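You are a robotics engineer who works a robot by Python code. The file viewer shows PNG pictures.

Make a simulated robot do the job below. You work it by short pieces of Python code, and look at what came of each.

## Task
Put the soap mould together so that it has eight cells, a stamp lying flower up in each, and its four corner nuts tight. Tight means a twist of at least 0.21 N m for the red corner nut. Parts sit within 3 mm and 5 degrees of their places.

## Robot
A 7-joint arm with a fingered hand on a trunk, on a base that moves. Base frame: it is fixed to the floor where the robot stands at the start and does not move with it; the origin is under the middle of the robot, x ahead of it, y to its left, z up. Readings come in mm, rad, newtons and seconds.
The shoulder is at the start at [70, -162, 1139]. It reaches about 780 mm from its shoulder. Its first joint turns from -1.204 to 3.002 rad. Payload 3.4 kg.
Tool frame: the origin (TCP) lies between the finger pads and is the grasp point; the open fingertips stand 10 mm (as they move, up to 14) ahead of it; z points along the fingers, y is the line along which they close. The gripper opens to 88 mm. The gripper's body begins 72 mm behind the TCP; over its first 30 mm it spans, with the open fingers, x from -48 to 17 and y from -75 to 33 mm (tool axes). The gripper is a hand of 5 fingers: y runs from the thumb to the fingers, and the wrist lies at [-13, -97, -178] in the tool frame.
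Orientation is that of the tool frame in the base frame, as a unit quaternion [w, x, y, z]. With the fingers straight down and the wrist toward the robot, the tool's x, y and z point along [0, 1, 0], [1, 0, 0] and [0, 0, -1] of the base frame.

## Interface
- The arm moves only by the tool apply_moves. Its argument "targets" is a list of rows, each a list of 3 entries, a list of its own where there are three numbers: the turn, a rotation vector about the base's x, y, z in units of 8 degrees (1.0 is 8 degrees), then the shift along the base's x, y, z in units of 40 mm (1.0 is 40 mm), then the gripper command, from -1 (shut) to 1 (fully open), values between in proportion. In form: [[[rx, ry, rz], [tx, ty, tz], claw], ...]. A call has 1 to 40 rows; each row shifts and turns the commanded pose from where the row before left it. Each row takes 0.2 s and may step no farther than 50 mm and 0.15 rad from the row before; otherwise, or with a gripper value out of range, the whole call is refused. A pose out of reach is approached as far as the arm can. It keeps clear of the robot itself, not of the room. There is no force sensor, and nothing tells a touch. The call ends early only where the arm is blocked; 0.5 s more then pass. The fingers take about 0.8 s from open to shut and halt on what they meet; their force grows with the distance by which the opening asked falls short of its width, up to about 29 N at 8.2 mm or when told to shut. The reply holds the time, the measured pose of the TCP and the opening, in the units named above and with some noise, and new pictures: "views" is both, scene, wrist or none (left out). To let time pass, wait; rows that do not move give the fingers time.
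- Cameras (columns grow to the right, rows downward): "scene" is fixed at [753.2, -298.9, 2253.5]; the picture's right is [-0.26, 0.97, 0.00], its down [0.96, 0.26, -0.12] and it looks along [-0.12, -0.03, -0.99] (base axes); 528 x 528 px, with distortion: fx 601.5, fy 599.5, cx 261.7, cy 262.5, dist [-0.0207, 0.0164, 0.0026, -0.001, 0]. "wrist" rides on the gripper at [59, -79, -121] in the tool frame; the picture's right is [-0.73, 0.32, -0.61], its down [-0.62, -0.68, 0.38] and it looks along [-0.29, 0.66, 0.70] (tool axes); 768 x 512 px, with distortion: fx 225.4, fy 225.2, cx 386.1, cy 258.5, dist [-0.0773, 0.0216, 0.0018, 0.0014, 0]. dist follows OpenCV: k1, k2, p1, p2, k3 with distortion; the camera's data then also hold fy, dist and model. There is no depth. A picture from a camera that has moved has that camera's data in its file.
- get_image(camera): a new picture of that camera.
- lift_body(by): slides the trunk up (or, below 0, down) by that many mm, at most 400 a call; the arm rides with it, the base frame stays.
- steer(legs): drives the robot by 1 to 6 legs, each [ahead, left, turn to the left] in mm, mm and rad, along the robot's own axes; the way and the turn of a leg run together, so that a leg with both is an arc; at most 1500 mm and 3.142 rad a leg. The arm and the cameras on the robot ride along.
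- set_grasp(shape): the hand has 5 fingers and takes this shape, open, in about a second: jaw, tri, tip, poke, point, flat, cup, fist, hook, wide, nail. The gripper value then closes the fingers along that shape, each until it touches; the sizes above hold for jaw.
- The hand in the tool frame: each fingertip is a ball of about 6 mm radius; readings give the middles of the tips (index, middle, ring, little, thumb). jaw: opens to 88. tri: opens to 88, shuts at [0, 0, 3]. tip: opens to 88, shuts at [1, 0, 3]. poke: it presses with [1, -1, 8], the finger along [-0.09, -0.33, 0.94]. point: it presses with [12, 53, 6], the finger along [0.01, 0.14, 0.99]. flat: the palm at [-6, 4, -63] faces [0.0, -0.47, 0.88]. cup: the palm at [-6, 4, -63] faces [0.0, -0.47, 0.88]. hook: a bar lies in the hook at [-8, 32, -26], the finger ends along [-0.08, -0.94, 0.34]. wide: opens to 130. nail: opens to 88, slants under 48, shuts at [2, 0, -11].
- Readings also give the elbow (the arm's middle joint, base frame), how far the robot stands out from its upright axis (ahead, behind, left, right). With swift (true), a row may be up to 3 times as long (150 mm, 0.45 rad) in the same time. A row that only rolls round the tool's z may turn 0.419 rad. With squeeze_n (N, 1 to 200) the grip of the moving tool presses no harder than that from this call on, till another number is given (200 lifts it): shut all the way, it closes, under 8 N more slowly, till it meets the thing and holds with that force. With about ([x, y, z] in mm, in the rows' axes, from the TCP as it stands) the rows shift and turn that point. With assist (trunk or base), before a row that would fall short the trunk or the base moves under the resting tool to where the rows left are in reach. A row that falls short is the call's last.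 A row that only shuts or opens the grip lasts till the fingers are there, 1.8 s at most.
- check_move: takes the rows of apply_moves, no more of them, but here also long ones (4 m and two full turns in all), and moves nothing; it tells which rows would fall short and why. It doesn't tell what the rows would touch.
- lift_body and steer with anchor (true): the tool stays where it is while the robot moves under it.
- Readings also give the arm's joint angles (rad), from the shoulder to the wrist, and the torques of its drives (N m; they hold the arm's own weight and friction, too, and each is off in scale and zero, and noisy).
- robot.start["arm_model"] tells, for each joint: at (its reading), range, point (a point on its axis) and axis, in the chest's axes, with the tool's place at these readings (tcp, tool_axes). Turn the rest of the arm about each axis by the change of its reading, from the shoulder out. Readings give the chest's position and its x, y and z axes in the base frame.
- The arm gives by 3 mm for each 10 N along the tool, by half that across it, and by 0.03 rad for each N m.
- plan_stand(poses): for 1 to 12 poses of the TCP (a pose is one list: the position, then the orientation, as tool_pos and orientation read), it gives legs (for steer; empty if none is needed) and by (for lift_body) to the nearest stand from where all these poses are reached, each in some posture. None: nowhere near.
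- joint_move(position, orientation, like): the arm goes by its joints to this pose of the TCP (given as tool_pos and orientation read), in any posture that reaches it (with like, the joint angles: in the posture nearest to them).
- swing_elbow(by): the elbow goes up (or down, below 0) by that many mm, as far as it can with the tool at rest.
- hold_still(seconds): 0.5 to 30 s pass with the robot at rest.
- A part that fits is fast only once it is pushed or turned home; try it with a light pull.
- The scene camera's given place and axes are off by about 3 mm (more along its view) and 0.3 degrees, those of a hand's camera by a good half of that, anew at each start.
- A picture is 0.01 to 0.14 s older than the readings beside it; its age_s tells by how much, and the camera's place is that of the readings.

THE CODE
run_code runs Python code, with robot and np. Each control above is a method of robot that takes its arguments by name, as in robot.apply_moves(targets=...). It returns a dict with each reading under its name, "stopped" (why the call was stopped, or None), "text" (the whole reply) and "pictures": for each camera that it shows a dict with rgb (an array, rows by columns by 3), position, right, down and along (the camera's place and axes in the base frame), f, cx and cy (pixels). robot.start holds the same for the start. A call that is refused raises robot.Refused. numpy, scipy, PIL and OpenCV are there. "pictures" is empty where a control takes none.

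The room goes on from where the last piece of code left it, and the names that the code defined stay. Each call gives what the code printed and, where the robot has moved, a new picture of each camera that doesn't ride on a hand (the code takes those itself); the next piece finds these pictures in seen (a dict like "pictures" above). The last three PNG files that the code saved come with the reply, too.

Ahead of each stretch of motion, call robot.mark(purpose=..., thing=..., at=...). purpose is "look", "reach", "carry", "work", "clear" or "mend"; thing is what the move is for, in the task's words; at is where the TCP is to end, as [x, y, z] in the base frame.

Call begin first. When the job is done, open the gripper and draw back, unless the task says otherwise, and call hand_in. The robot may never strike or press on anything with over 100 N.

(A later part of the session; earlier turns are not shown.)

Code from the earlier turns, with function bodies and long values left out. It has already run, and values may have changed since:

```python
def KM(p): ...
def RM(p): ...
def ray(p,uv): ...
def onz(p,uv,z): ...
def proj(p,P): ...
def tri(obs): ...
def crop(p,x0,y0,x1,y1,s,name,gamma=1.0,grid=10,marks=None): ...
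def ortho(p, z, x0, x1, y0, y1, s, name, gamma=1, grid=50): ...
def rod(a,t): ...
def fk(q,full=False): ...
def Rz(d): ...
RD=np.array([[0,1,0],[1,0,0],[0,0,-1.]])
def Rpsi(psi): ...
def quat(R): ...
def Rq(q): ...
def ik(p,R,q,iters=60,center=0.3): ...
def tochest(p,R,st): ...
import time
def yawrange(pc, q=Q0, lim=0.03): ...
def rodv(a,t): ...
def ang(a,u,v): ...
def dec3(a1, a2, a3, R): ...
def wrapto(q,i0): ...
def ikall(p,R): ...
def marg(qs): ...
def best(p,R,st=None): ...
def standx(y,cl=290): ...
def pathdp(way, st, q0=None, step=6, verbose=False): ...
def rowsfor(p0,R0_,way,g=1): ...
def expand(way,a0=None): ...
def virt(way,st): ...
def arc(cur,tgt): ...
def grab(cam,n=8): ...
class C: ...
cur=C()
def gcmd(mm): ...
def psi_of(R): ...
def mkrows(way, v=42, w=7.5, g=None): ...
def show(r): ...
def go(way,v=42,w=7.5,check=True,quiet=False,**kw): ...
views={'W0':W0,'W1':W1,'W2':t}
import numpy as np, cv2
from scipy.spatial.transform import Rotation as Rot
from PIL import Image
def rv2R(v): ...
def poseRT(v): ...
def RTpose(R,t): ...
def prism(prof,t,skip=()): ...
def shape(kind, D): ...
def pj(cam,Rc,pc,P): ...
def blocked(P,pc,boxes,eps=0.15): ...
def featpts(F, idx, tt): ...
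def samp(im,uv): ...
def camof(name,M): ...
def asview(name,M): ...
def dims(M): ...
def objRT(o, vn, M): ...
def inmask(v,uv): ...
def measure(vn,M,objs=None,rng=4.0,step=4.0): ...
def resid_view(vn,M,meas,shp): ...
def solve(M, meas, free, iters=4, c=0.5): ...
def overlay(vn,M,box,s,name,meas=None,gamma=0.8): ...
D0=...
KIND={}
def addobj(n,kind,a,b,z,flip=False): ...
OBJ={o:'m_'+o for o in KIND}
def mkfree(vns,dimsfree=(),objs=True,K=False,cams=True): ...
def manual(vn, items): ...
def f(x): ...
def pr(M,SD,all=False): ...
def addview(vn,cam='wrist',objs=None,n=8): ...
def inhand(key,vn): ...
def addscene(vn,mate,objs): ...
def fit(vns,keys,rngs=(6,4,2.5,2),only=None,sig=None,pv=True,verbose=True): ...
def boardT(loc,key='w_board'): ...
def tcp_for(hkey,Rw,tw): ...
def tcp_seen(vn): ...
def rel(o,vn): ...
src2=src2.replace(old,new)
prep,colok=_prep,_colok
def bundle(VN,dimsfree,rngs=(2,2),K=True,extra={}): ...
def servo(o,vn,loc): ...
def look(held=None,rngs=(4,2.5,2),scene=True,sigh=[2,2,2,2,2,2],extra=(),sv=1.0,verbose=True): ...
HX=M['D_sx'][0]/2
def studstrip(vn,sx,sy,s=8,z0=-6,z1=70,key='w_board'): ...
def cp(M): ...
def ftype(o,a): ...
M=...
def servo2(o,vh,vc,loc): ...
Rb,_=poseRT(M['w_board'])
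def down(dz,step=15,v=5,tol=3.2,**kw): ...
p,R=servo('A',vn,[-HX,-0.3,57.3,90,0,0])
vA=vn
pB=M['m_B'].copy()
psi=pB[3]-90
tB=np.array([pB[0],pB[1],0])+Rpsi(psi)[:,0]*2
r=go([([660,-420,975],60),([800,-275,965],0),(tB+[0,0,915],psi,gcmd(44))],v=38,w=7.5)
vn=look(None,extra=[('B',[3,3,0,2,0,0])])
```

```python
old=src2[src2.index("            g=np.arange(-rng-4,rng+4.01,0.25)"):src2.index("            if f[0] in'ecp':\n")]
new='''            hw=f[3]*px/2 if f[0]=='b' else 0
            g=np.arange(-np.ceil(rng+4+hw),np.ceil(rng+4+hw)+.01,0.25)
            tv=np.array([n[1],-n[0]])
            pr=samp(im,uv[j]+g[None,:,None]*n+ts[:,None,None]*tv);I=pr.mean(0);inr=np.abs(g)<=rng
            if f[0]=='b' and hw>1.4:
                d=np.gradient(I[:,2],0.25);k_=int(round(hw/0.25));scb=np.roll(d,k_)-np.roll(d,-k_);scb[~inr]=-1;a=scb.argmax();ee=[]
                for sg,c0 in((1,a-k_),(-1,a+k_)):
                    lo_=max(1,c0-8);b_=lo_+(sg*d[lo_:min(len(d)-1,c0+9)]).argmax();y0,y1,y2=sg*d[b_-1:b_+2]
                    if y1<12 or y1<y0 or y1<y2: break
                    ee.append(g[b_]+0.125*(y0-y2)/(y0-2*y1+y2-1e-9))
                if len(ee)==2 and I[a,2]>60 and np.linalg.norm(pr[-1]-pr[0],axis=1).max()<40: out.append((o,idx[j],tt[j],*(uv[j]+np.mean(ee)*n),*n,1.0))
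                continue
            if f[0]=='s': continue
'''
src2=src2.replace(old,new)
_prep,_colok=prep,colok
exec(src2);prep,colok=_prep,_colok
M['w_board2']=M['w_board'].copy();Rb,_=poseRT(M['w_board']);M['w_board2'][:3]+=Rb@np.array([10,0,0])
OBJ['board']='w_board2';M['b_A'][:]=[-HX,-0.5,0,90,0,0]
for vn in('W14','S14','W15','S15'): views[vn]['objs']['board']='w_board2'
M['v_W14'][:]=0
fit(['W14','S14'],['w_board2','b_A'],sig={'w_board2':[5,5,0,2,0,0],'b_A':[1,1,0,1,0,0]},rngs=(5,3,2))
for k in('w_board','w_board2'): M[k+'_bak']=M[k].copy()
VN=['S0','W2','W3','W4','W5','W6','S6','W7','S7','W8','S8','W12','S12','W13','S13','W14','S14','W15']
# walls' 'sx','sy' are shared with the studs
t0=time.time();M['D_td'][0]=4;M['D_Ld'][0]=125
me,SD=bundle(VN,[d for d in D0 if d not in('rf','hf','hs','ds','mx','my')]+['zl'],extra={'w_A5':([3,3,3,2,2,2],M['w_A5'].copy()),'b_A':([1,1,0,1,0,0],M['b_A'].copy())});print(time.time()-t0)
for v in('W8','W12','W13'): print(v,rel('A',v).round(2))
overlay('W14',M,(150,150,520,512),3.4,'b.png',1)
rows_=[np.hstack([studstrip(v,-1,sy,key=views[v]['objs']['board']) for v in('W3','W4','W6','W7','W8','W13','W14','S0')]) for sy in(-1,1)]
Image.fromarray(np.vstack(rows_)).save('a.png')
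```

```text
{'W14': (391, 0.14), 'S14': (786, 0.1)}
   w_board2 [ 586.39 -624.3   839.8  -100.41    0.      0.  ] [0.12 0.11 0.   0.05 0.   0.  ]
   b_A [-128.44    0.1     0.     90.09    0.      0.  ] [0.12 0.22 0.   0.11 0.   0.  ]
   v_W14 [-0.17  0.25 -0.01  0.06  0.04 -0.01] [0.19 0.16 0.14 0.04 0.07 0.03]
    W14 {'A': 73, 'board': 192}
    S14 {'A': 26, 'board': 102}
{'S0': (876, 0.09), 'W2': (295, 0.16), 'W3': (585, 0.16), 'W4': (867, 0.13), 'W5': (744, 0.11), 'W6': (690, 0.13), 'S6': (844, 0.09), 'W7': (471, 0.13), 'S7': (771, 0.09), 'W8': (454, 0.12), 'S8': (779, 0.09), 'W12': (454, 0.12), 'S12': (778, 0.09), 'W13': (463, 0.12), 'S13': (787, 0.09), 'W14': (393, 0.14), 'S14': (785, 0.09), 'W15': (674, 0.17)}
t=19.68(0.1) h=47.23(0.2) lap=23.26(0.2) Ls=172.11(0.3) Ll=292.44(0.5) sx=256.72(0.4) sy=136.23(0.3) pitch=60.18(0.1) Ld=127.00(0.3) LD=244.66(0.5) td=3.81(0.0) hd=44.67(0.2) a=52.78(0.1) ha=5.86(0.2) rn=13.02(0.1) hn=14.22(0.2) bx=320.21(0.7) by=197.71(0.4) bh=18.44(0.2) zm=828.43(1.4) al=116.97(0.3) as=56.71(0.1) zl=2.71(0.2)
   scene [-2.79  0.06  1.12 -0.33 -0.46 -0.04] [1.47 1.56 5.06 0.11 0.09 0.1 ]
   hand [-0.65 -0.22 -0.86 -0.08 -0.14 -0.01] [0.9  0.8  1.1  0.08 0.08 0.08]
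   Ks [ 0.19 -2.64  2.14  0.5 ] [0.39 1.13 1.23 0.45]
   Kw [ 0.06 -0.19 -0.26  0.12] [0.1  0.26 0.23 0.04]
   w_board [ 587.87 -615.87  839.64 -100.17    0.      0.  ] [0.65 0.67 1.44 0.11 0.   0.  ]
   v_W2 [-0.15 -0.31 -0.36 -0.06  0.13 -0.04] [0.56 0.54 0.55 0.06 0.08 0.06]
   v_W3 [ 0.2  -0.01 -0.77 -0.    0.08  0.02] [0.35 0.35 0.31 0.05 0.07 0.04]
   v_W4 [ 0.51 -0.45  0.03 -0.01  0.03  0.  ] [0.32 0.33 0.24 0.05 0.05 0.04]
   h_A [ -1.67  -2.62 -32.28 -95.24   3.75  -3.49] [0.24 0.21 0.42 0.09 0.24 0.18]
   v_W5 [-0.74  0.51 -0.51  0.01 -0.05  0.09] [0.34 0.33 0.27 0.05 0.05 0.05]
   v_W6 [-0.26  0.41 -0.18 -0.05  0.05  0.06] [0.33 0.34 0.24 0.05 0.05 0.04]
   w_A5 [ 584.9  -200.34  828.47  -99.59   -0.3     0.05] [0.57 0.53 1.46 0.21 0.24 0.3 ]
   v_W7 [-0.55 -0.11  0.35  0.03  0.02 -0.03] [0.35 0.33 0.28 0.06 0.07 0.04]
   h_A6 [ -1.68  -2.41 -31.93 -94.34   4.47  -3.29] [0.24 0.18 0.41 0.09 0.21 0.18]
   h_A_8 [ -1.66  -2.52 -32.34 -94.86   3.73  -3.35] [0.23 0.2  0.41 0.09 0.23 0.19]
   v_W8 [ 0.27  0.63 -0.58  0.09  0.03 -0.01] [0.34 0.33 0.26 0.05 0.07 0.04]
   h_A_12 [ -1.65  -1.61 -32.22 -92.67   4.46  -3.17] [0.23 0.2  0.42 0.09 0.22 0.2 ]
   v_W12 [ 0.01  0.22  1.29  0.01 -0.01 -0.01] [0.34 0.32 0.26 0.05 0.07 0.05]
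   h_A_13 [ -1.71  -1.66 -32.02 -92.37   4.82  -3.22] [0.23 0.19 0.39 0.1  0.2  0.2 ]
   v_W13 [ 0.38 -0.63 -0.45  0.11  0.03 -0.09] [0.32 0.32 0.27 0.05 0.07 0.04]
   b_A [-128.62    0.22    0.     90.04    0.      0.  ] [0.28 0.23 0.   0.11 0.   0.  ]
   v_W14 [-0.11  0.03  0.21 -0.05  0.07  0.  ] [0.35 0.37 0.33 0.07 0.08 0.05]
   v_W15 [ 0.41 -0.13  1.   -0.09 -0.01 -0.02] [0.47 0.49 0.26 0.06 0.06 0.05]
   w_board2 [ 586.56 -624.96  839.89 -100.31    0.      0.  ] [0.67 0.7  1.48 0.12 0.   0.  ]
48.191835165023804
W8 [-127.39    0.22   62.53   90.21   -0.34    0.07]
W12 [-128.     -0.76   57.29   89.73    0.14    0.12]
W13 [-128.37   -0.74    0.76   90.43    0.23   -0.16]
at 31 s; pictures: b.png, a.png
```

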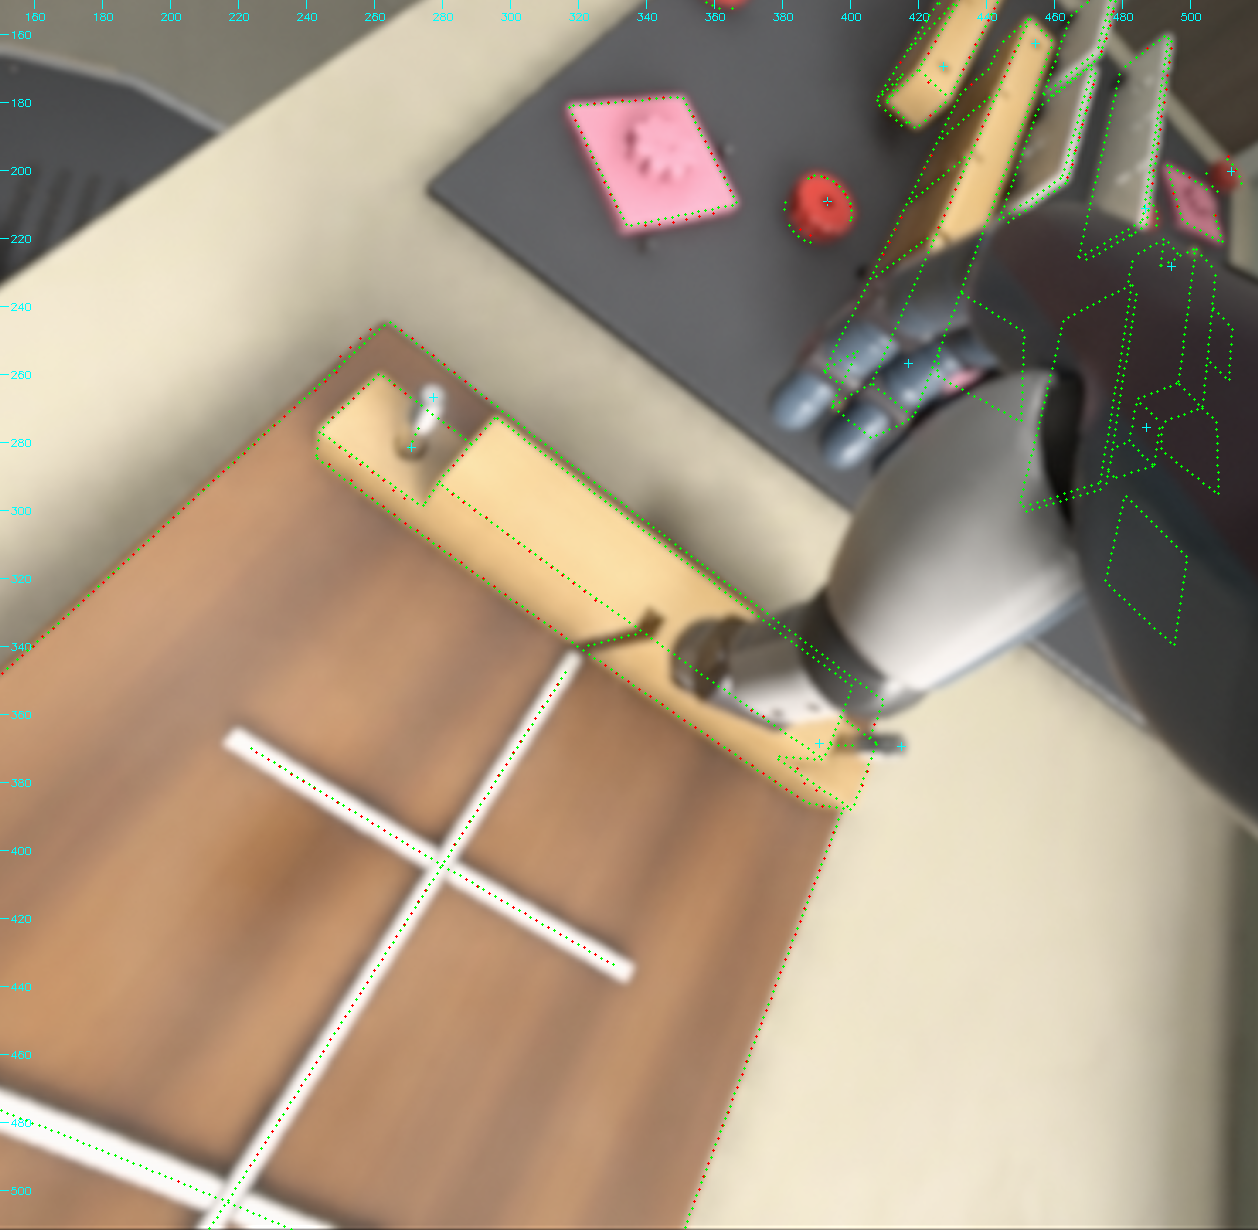

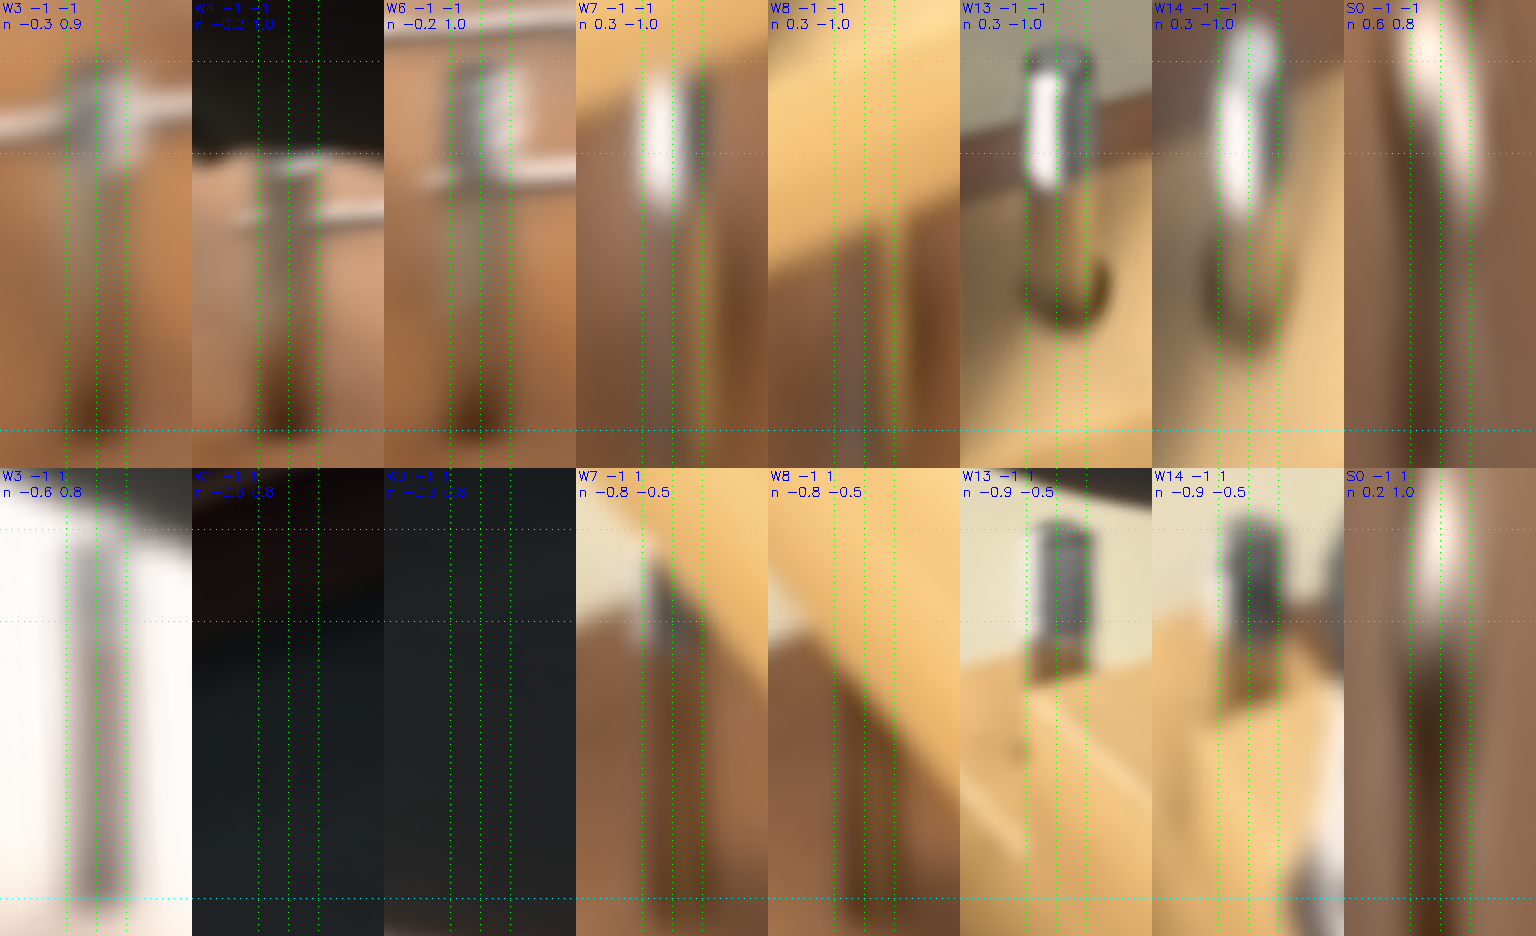

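```python
def pick(o,psi,dx,z,sq=15,lift=90,vfrom=None,dy=0):
    key=OBJ[o];Rw,tw=poseRT(M[key]+np.array([0,0,M['D_zm'][0],0,0,0]));R=Rpsi(psi)
    p=np.array([tw[0],tw[1],z])+R[:,0]*dx+R[:,1]*dy
    off=np.zeros(3)
    if vfrom: off=views[vfrom]['cmd'][0]-tcp_seen(vfrom)[0];print('off',off.round(2));off=np.clip(off,-1.5,1.5)
    go([(p+off+[0,0,12],R,None,25),(p+off,R,None,12)])
    go([(cur.p,cur.R,-1)],squeeze_n=sq);print(cur.r['fingertips'])
    Rh=R@RD;M['h_'+o]=RTpose(Rh.T@Rw,Rh.T@(tw-p));OBJ[o]='h_'+o;print(M['h_'+o].round(1))
    return p
pB=M['m_B'].copy();psi=pB[3]-90
pick('B',psi,2.1,860,vfrom='W15')
robot.mark(purpose='carry',thing='second short wall of the soap mould',at=[563,-751,872])
r=go([(cur.p+[0,0,10],cur.R,None,10),(cur.p+[0,0,95],cur.R,None,30)]);print(r['fingertips'])
M['h_B'][:]+=[-1,0,0,-2,0,0]
vn=look('B',rngs=(8,6,4,2.5,2),sigh=[4]*6)
overlay(vn,M,(200,180,500,440),4.5,'a.png',1)
```

```text
off [ 0.38  0.23 -0.25]
t 31.6 pos [841.6, -241.0, 861.3] d [ 0.1 -1.7  1.6] psi -9.5 dR [0.3 0.4 0.1] gap 43.8 stopped None
   q [1.471, 0.44, -1.953, 1.051, 0.995, -1.025, 1.543] tq [14.78, 0.53, 3.46, -1.49, -0.39, 0.13, 0.04]
t 33.5 pos [841.4, -240.9, 861.7] d [-0.1 -1.6  2. ] psi -9.5 dR [0.1 0.4 0.1] gap 12.8 stopped None
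   q [1.471, 0.44, -1.953, 1.051, 0.995, -1.025, 1.543] tq [14.14, 0.32, 3.27, -1.91, -0.28, 0.15, 0.02]
[[3.8, 12.1, 3.0], [-9.3, 10.4, 3.2], [-22.8, 8.5, 1.3], [-35.3, 9.5, -10.7], [1.1, -15.5, 3.1]]
[ -0.   -2.1 -31.6  90.    0.    0. ]
t 34.9 pos [839.2, -240.5, 955.4] d [-2.3 -1.2  0.7] psi -9.5 dR [0.1 0.4 0.1] gap 12.8 stopped None
   q [1.641, 0.508, -1.902, 1.192, 1.079, -1.18, 1.47] tq [14.35, -0.14, 4.42, -1.97, -0.37, 0.2, -0.01]
[[3.8, 12.1, 3.0], [-9.3, 10.4, 3.2], [-22.9, 8.8, -0.5], [-35.1, 8.5, -9.7], [1.1, -15.5, 3.1]]
W16 {'W16': (677, 0.24), 'S16': (23, 0.08)} {'W16': 107, 'S16': 23}
   h_B_16 [ -1.72  -1.6  -33.33  82.05   0.19  -0.17] [0.16 0.13 0.23 0.11 0.25 0.21]
   v_W16 [ 0.34 -0.08  0.77 -0.08  0.07  0.07] [0.09 0.16 0.13 0.05 0.04 0.02]
   rel [-422.51  178.59   83.14  172.79    0.59   -0.15]
at 35 s; pictures: scene, a.png
```

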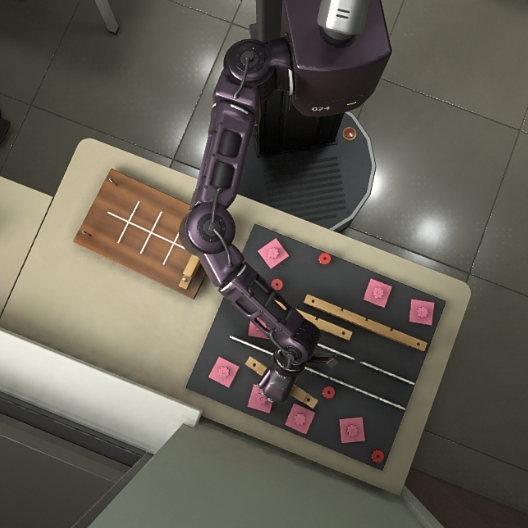

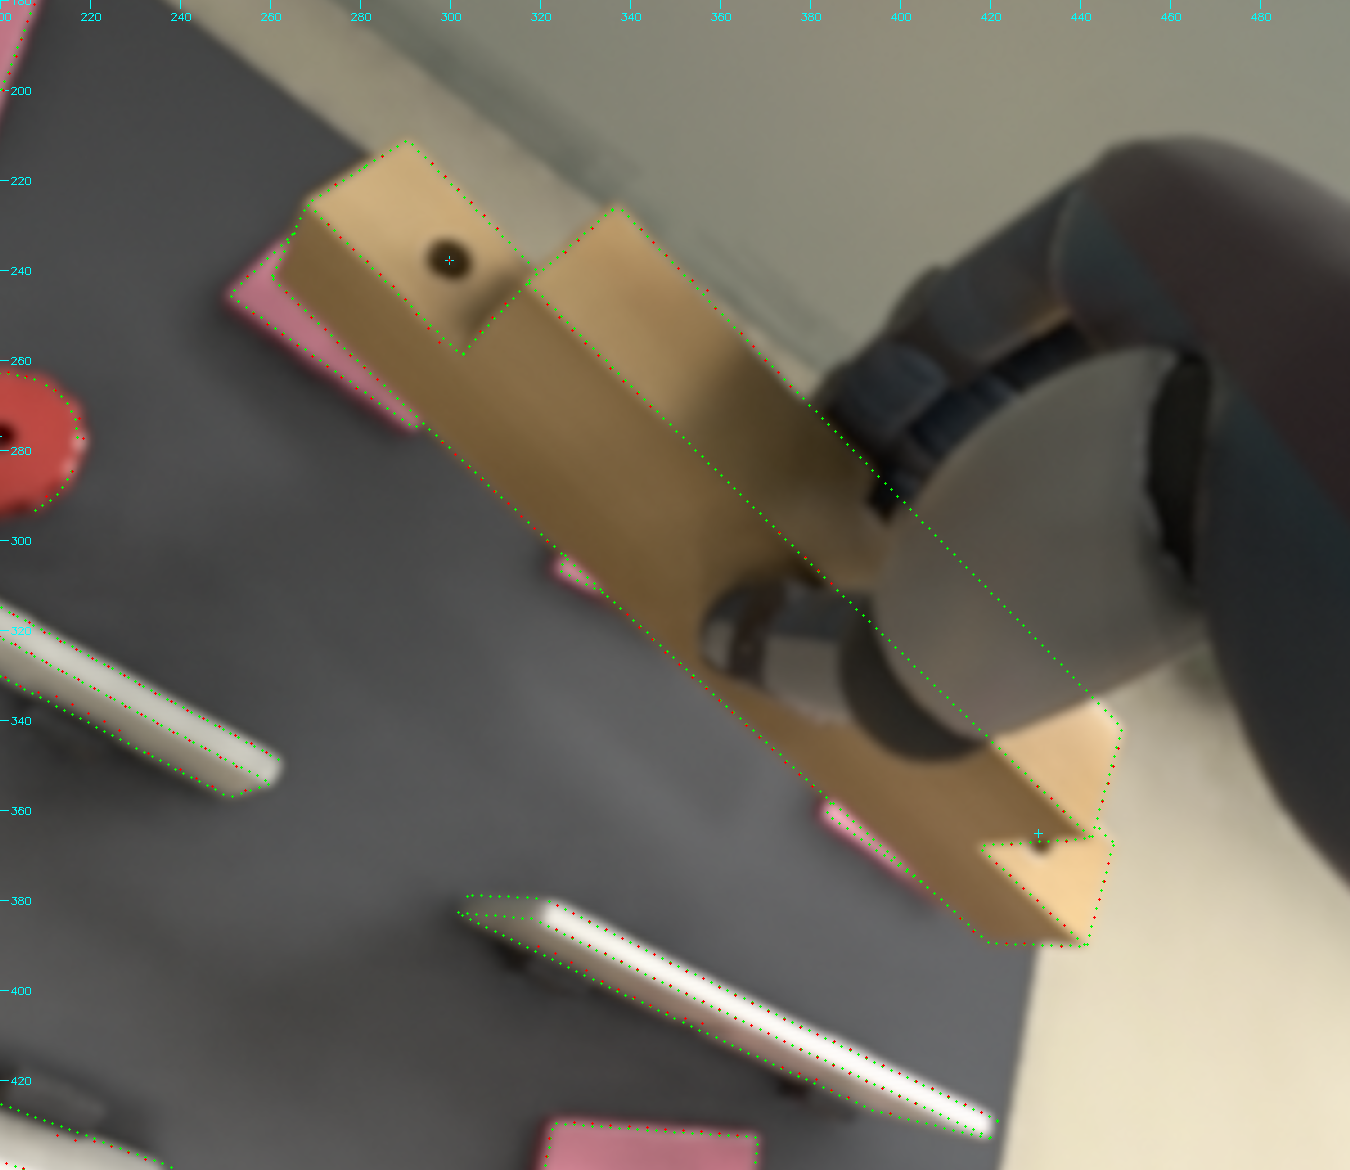

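```python
def midR(R0_,R1,f):
    return rv2R(Rot.from_matrix(R1@R0_.T).as_rotvec()*f)@R0_
HX=M['D_sx'][0]/2;HY=M['D_sy'][0]/2
p,R=tcp_for(OBJ['B'],*boardT([HX,0,66,-90,0,0],OBJ['board']));print(p,psi_of(R))
p=p+[0.3,1.2,-0.7]
r=go([([720,-470,975],midR(cur.R,R,0.45)),(p+[5,15,28],midR(cur.R,R,0.98)),(p+[0,0,12],R,None,20),(p,R,None,8)],v=38,w=7)
if r:
    print(r['fingertips'])
    vn=look('B',rngs=(6,4,2.5,2),sigh=[3]*6)
    overlay(vn,M,(200,150,520,440),4.2,'a.png',1);overlay('S'+vn[1:],M,(50,150,170,270),8,'b.png',1)
```

```text
[ 561.95011733 -749.56102495  939.2208595 ] 87.64743844203689
t 39.7 pos [560.2, -750.6, 939.4] d [-2.1 -2.2  0.9] psi 87.3 dR [-0.  -0.  -0.4] gap 11.1 stopped None
   q [1.206, 1.95, -1.674, 1.321, 2.471, -1.377, -1.97] tq [-0.6, 5.35, 4.1, -1.56, 0.59, -0.06, 0.06]
[[5.8, 12.1, 4.6], [-9.2, 10.9, 3.8], [-22.9, 8.8, -0.5], [-35.1, 8.5, -9.7], [-0.5, -16.4, 2.4]]
W17 {'W17': (372, 0.32), 'S17': (46, 0.16)} {'W17': 132, 'S17': 46}
   h_B_17 [ -2.32  -2.29 -33.74  83.55   0.31   0.44] [0.12 0.12 0.19 0.08 0.17 0.14]
   v_W17 [ 0.38 -1.05  0.58 -0.15 -0.03  0.11] [0.23 0.15 0.28 0.06 0.09 0.04]
   rel [132.59  -1.65  66.87 -88.93   0.29   0.58]
at 40 s; pictures: scene, a.png, b.png
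```

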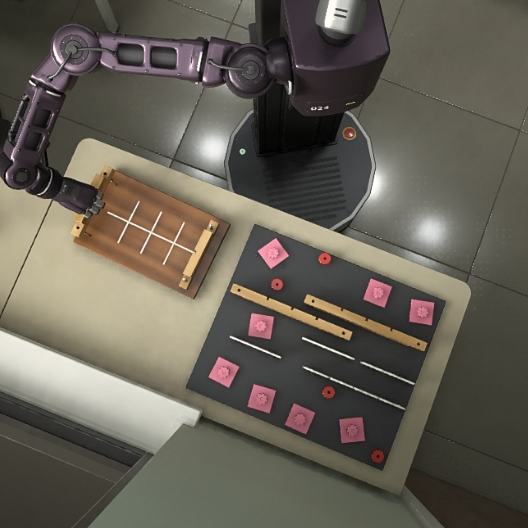

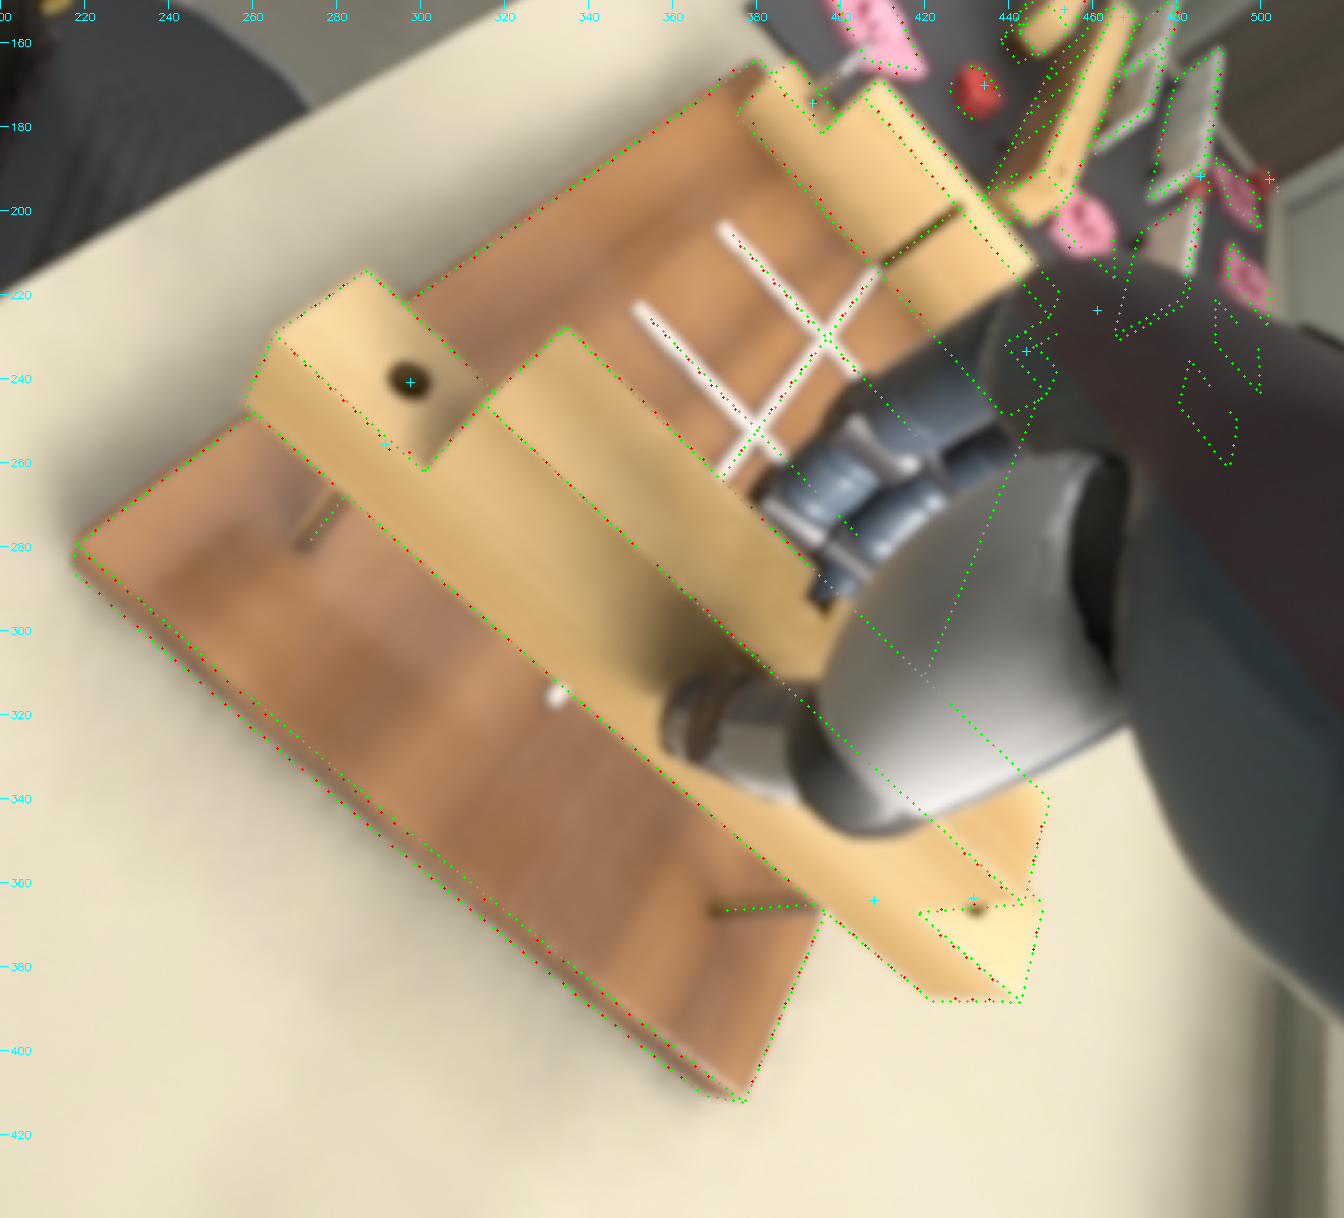

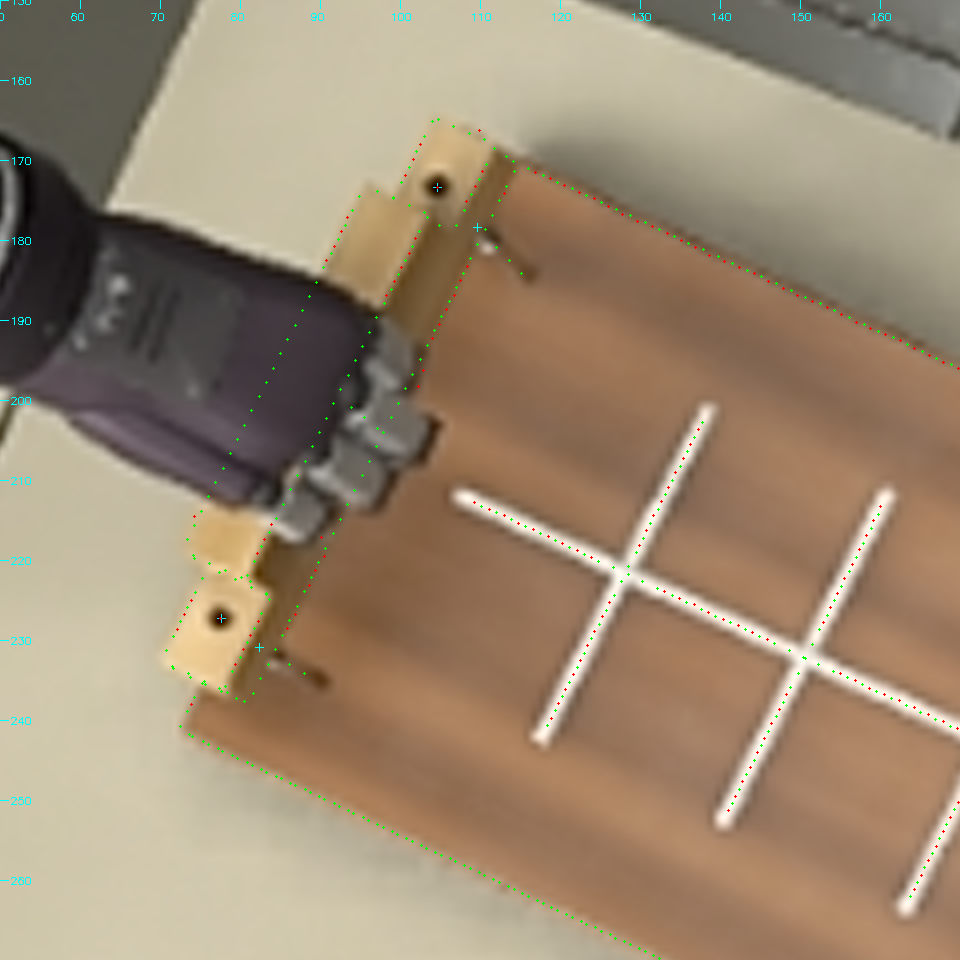

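```python
me=measure(vn,M,rng=2)
shp={k:shape(k,dims(M))[1] for k in set(KIND.values())}
for o,a in me.items():
    rr=resid_view(vn,M,{o:a},shp)
    if o in('board','B','A'): print(o,[(int(i),shp[KIND[o]][int(i)][0],int((a[:,0]==i).sum()),round(float(np.median(rr[a[:,0]==i])),2)) for i in np.unique(a[:,0])])
    else: print(o,len(a),np.median(np.abs(rr)).round(2))
for i,f in enumerate(shp['board'][:16]): print(i,f[0],np.round(f[1]),np.round(f[2]))
rows_=[np.hstack([studstrip(v,1,sy,key=views[v]['objs']['board']) for v in('W2','W3',vn,'S0','S14','S15')]) for sy in(-1,1)]
Image.fromarray(np.vstack(rows_)).save('a.png')
```

```text
A [(0, 'e', 14, 0.6), (12, 'e', 10, -0.23), (13, 'e', 8, -0.2), (18, 'e', 2, -0.44), (19, 'e', 1, 0.28), (21, 'e', 1, -0.01), (24, 'h', 2, -0.17)]
B [(1, 'e', 45, 0.06), (4, 'e', 2, -0.31), (6, 'e', 8, 0.02), (7, 'e', 10, -0.47), (8, 'e', 4, -0.0), (10, 'e', 3, -0.04), (12, 'e', 16, 0.36), (13, 'e', 26, -0.0), (14, 'e', 3, 0.01), (16, 'e', 2, -0.6), (17, 'e', 3, -0.21), (19, 'e', 5, -0.43), (22, 'e', 3, -0.58), (23, 'e', 2, -0.22)]
L1 4 0.19
L2 4 0.19
D1 5 0.13
D2 3 0.1
D3 3 0.2
LD 8 0.12
S1 11 0.32
S2 2 1.76
S3 3 1.18
S4 1 1.91
N1 3 0.33
N2 4 0.54
N4 1 0.28
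board [(5, 'e', 47, 0.12), (6, 'e', 35, -0.17), (7, 'e', 10, 0.07), (8, 'e', 36, -0.56), (12, 'b', 9, -0.32), (13, 'b', 9, -0.43), (14, 'b', 8, -0.33)]
0 e [-160.  -99.  -18.] [160. -99. -18.]
1 e [-160.   99.  -18.] [160.  99. -18.]
2 e [-160.  -99.  -18.] [-160.   99.  -18.]
3 e [160. -99. -18.] [160. -99.   0.]
4 e [160.  99. -18.] [160.  99.   0.]
5 e [160. -99. -18.] [160.  99. -18.]
6 e [160. -99.   0.] [-160.  -99.    0.]
7 e [160.  99.   0.] [-160.   99.    0.]
8 e [160. -99.   0.] [160.  99.   0.]
9 e [-160.  -99.    0.] [-160.  -99.  -18.]
10 e [-160.   99.    0.] [-160.   99.  -18.]
11 e [-160.  -99.    0.] [-160.   99.    0.]
12 b [-112.    0.    3.] [112.   0.   3.]
13 b [-60. -52.   3.] [-60.  52.   3.]
14 b [  0. -52.   3.] [ 0. 52.  3.]
15 b [ 60. -52.   3.] [60. 52.  3.]
at 40 s; pictures: a.png
```

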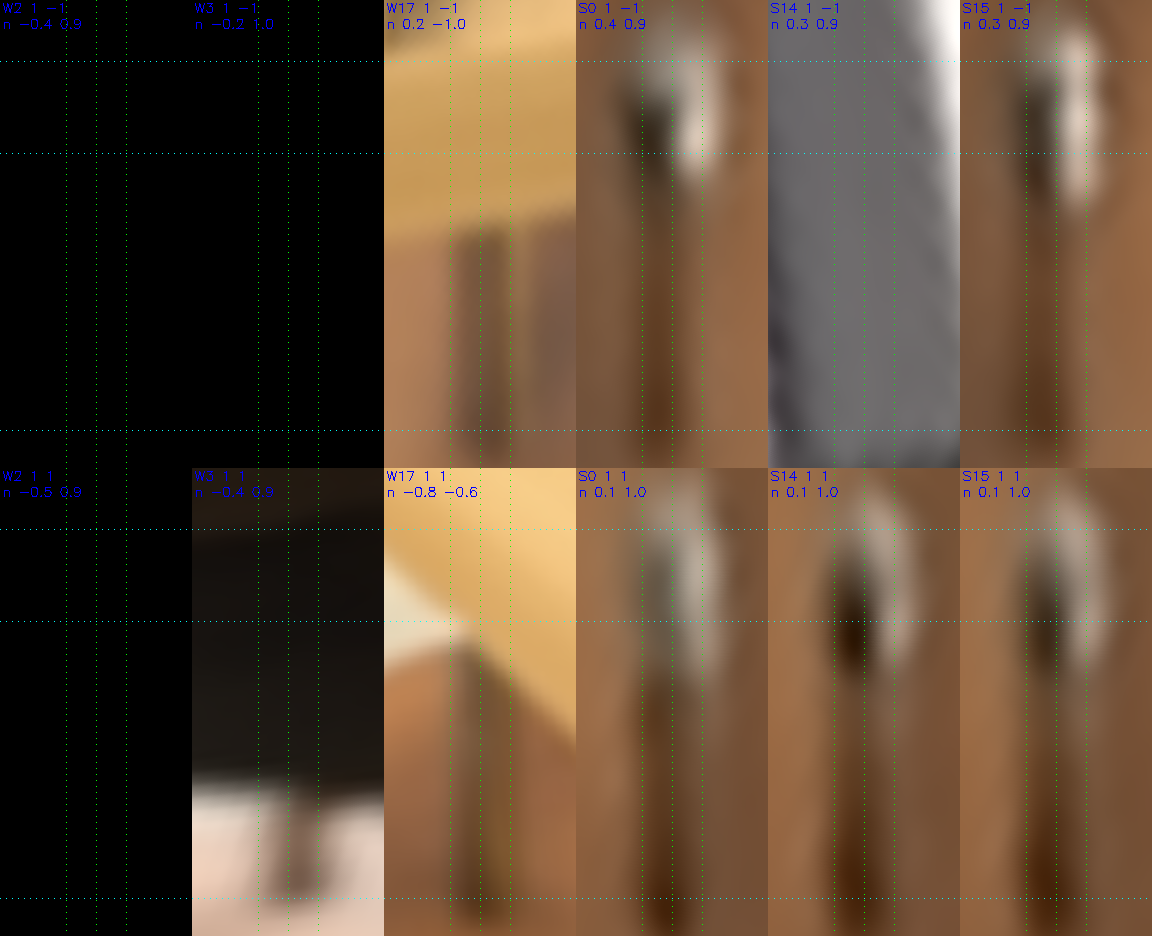

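```python
from scipy.special import erf
from scipy.ndimage import map_coordinates
profs=[]
g=np.arange(-5,5.01,0.5)
for v_ in('W17','W13','W8','W4','W15','W16'):
    me=measure(v_,M,rng=2);im=views[v_]['rgb'].astype(float)
    for o,a in me.items():
        ty=ftype(o,a)
        for row in a[(ty=='e')&(a[:,6]>0.9)][::3]:
            n=row[4:6];tv=np.array([n[1],-n[0]]);uv=row[2:4]+g[None,:,None]*n+np.array([-1,0,1.])[:,None,None]*tv
            P=np.stack([map_coordinates(im[...,c],[uv[...,1],uv[...,0]],order=3 if 0 else 1) for c in range(3)],-1).mean(0)
            if np.abs(P[0]-P[2]).max()<4 and np.abs(P[-1]-P[-3]).max()<4 and np.abs(P[0]-P[-1]).max()>50 and P.max()<252: profs.append(P)
profs=np.array(profs)/255;print(profs.shape,(profs.max((1,2))>0.85).sum())
def tone(s,gam,k): 
    l=np.clip(s,0,1)**gam;return l/(1-k*l**2)
def tonecost(gam,k):
    L=tone(profs,gam,k);dS=(tone(profs+1e-3,gam,k)-L)/1e-3;w=1/dS.mean(1,keepdims=True)
    bestc=np.full(len(L),1e9);bs=np.zeros(len(L));bx=np.zeros(len(L))
    for sg in np.arange(0.9,1.8,0.1):
        for x0 in np.arange(-0.9,0.9,0.04):
            e=erf((g-x0)/sg/2**.5);A=np.c_[np.ones_like(g),e];Pm=np.eye(len(g))-A@np.linalg.pinv(A)
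            c=((np.einsum('ij,njc->nic',Pm,L)*w)**2).mean((1,2));b=c<bestc;bestc[b]=c[b];bs[b]=sg;bx[b]=x0
    return np.median(np.sqrt(bestc))*255,np.mean(np.sqrt(bestc))*255,np.median(bs)
for gam in(1.6,2.2,2.8):
    print(gam,[(k,np.round(tonecost(gam,k),3).tolist()) for k in(0,0.3,0.5,0.7,0.85)])
```

```text
(492, 21, 3) 184
1.6 [(0, [1.408, 1.714, 1.1]), (0.3, [1.55, 1.841, 1.2]), (0.5, [1.697, 2.024, 1.2]), (0.7, [1.869, 2.222, 1.1]), (0.85, [1.98, 2.342, 1.1])]
2.2 [(0, [1.397, 1.742, 1.1]), (0.3, [1.574, 1.885, 1.1]), (0.5, [1.684, 2.036, 1.1]), (0.7, [1.822, 2.18, 1.1]), (0.85, [1.92, 2.265, 1.1])]
2.8 [(0, [1.503, 1.805, 1.0]), (0.3, [1.622, 1.915, 1.1]), (0.5, [1.685, 2.025, 1.1]), (0.7, [1.764, 2.126, 1.1]), (0.85, [1.874, 2.191, 1.05])]
at 40 s; pictures: none, as the robot has not moved
```

```python
TB=[HX,-0.2,62.5,-90,0,0]
p,R=servo('B',vn,TB);print(p-cur.p)
r=go([(p+[0,0,3],R),(p,R,None,2)])
vn=look('B');print(r['fingertips'])
```

```text
[ 2.53013864  3.71863738 -4.3355509 ]
t 40.5 pos [562.5, -746.5, 935.8] d [-2.3 -1.9  1.6] psi 86.8 dR [-0.1  0.1  0.2] gap 11.1 stopped None
   q [1.206, 1.936, -1.684, 1.314, 2.48, -1.372, -1.96] tq [-0.39, 5.36, 4.03, -2.02, 0.65, -0.09, -0.01]
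W18 {'W18': (383, 0.34), 'S18': (49, 0.2)} {'W18': 129, 'S18': 49}
   h_B_18 [ -2.27  -2.34 -33.86  83.54   0.34   0.45] [0.11 0.12 0.18 0.08 0.17 0.14]
   v_W18 [ 0.43 -0.74  0.5  -0.09  0.04 -0.02] [0.23 0.14 0.26 0.06 0.09 0.04]
   rel [127.76   0.06  63.35 -89.38   0.03  -0.16]
[[5.8, 12.1, 4.6], [-9.2, 10.9, 3.8], [-22.9, 8.8, -0.5], [-35.1, 8.5, -9.7], [-0.5, -16.4, 2.4]]
at 41 s; pictures: scene
```

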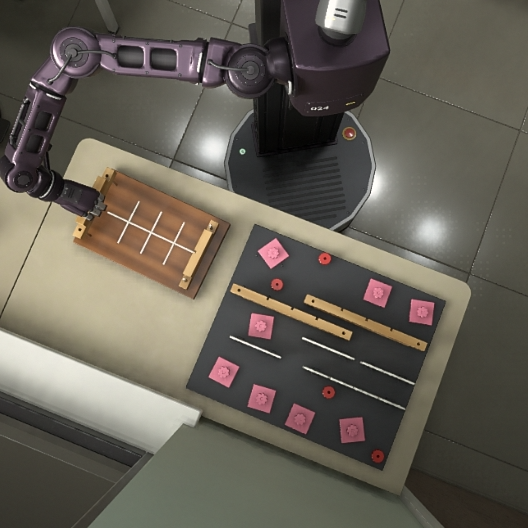

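```python
def scenecheck(o,vn,verbose=True):
    global M
    sn='S'+vn[1:];k=views[vn]['objs'][o];M2=cp(M)
    ms=measure(sn,M,rng=1.2,objs=[o,'board']);kb=views[vn]['objs']['board']
    SD,st=solve(M,{sn:ms},{k:([5,5,0,5,0,0],M[k].copy()),kb:([1,1,0,.5,0,0],M[kb].copy())},c=.35);out=rel(o,vn);db=M[kb]-M2[kb]
    for kk in M2: M[kk][:]=M2[kk]
    if verbose: print('   scene rel',out.round(2),'board shift',db[[0,1,3]].round(2),st)
    return out
scenecheck('B',vn)
p,R=servo('B',vn,[HX-0.1,-0.2,61.9,-90,0,0]);print(p-cur.p)
r=go([(p,R)])
vn=look('B');scenecheck('B',vn)
```

```text
scene rel [127.62   0.09  63.35 -89.45   0.03  -0.16] board shift [ 0.05 -0.11  0.02] {'S18': (198, 0.12)}
[-0.41799398 -0.42547648 -1.45401128]
t 41.0 pos [562.1, -747.5, 933.6] d [-2.3 -2.4  0.9] psi 85.9 dR [ 0.   0.3 -0.1] gap 11.1 stopped None
   q [1.208, 1.937, -1.693, 1.316, 2.489, -1.36, -1.955] tq [-0.31, 6.23, 4.02, -1.42, 0.63, -0.05, 0.07]
W19 {'W19': (388, 0.29), 'S19': (49, 0.21)} {'W19': 129, 'S19': 49}
   h_B_19 [ -2.33  -2.29 -33.77  83.62   0.38   0.33] [0.11 0.12 0.18 0.08 0.17 0.14]
   v_W19 [ 0.87 -0.37 -0.14 -0.1   0.01  0.17] [0.22 0.14 0.25 0.06 0.09 0.04]
   rel [128.33  -0.03  61.58 -90.12  -0.01  -0.31]
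   scene rel [128.21  -0.02  61.58 -90.19  -0.01  -0.31] board shift [ 0.05 -0.11  0.02] {'S19': (195, 0.13)}
at 41 s; pictures: scene
```

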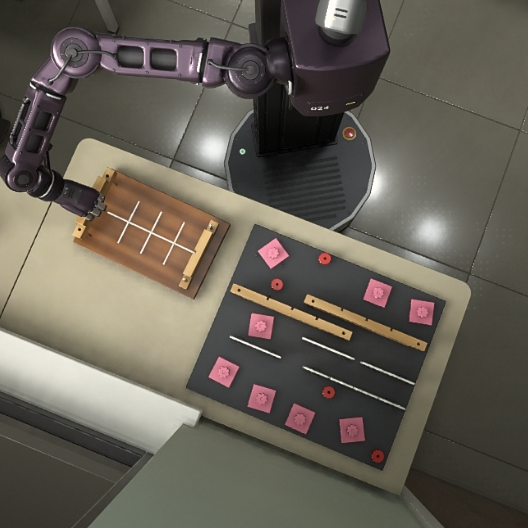

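```python
r=go([(cur.p+[0,0,-6],cur.R,None,2)])
vn=look('B');z=rel('B',vn)[2]
if z<57.5:
    ok=down(z+0.3,step=19,v=6)
    vn=look('B');scenecheck('B',vn);print(cur.r['fingertips'])
overlay(vn,M,(200,150,520,440),4.2,'a.png',1)
```

```text
t 41.9 pos [562.7, -746.7, 929.0] d [-1.7 -1.6  2.3] psi 85.9 dR [ 0.   0.3 -0.1] gap 11.1 stopped None
   q [1.211, 1.929, -1.716, 1.307, 2.496, -1.347, -1.969] tq [-0.42, 6.13, 4.0, -1.46, 0.6, -0.06, 0.0]
W20 {'W20': (393, 0.32), 'S20': (45, 0.15)} {'W20': 134, 'S20': 45}
   h_B_20 [ -2.31  -2.3  -33.83  83.57   0.45   0.42] [0.11 0.12 0.18 0.08 0.16 0.14]
   v_W20 [-0.55 -0.15 -0.33 -0.1   0.04  0.02] [0.22 0.13 0.25 0.05 0.09 0.04]
   rel [128.28   0.65  55.66 -90.38   0.01  -0.22]
t 42.9 pos [563.2, -747.3, 909.7] d [-1.2 -2.2  1.6] psi 85.9 dR [ 0.2  0.3 -0.1] gap 11.0 stopped None
   q [1.223, 1.901, -1.787, 1.286, 2.524, -1.307, -2.012] tq [-0.1, 5.61, 4.17, -1.93, 0.62, 0.07, -0.03]
t 44.2 pos [563.8, -747.0, 889.7] d [-0.6 -1.9  0.3] psi 85.8 dR [ 0.   0.3 -0.2] gap 11.5 stopped None
   q [1.236, 1.869, -1.866, 1.26, 2.562, -1.267, -2.063] tq [-0.39, 5.84, 3.85, -1.38, 0.5, -0.23, 0.05]
t 45.4 pos [563.3, -748.0, 873.4] d [-1.1 -2.9  2.6] psi 85.9 dR [ 0.   0.2 -0.1] gap 11.6 stopped None
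   q [1.246, 1.833, -1.943, 1.225, 2.608, -1.236, -2.117] tq [-0.09, 3.8, 2.52, -1.95, 0.38, 0.12, -0.06]
Traceback (most recent call last):
  File "code38", line 6, in <module>
    vn=look('B');scenecheck('B',vn);print(cur.r['fingertips'])
  File "code23", line 17, in look
    me={x:measure(x,M,rng=rng if x[0]=='W' else max(1.2,rng/2.5),objs=None if x[0]=='W' else [held]+[e for e,_ in extra]) for x in vns}
          ~~~~~~~^^^^^^^^^^^^^^^^^^^^^^^^^^^^^^^^^^^^^^^^^^^^^^^^^^^^^^^^^^^^^^^^^^^^^^^^^^^^^^^^^^^^^^^^^^^^^^^^^^^^^^^^
ValueError: attempt to get argmax of an empty sequence
at 45 s; pictures: scene
```

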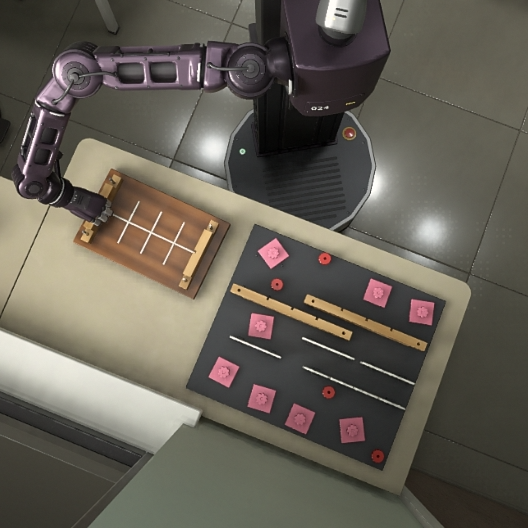

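```python
src2=src2.replace("scb[~inr]=-1;","scb[~inr]=-1e9;")
_prep,_colok=prep,colok
exec(src2);prep,colok=_prep,_colok
vn=look('B');scenecheck('B',vn);print(cur.r['fingertips'])
overlay(vn,M,(200,150,520,440),4.2,'a.png',1)
```

```text
W22 {'W22': (450, 0.35), 'S22': (37, 0.24)} {'W22': 137, 'S22': 37}
   h_B_22 [ -2.03  -2.4  -33.42  84.04   0.6    0.58] [0.11 0.12 0.19 0.09 0.16 0.17]
   v_W22 [ 0.17 -1.9  -0.04 -0.02 -0.01 -0.15] [0.18 0.1  0.19 0.05 0.1  0.04]
   rel [128.18  -0.12   0.8  -89.85   0.17   0.03]
   scene rel [127.93  -0.08   0.8  -89.98   0.17   0.03] board shift [ 0.03 -0.08 -0.02] {'S22': (193, 0.14)}
[[5.0, 11.7, 3.8], [-10.0, 10.9, 4.3], [-23.8, 10.0, 0.2], [-35.6, 10.3, -10.2], [0.0, -16.0, 2.0]]
at 45 s; pictures: a.png
```

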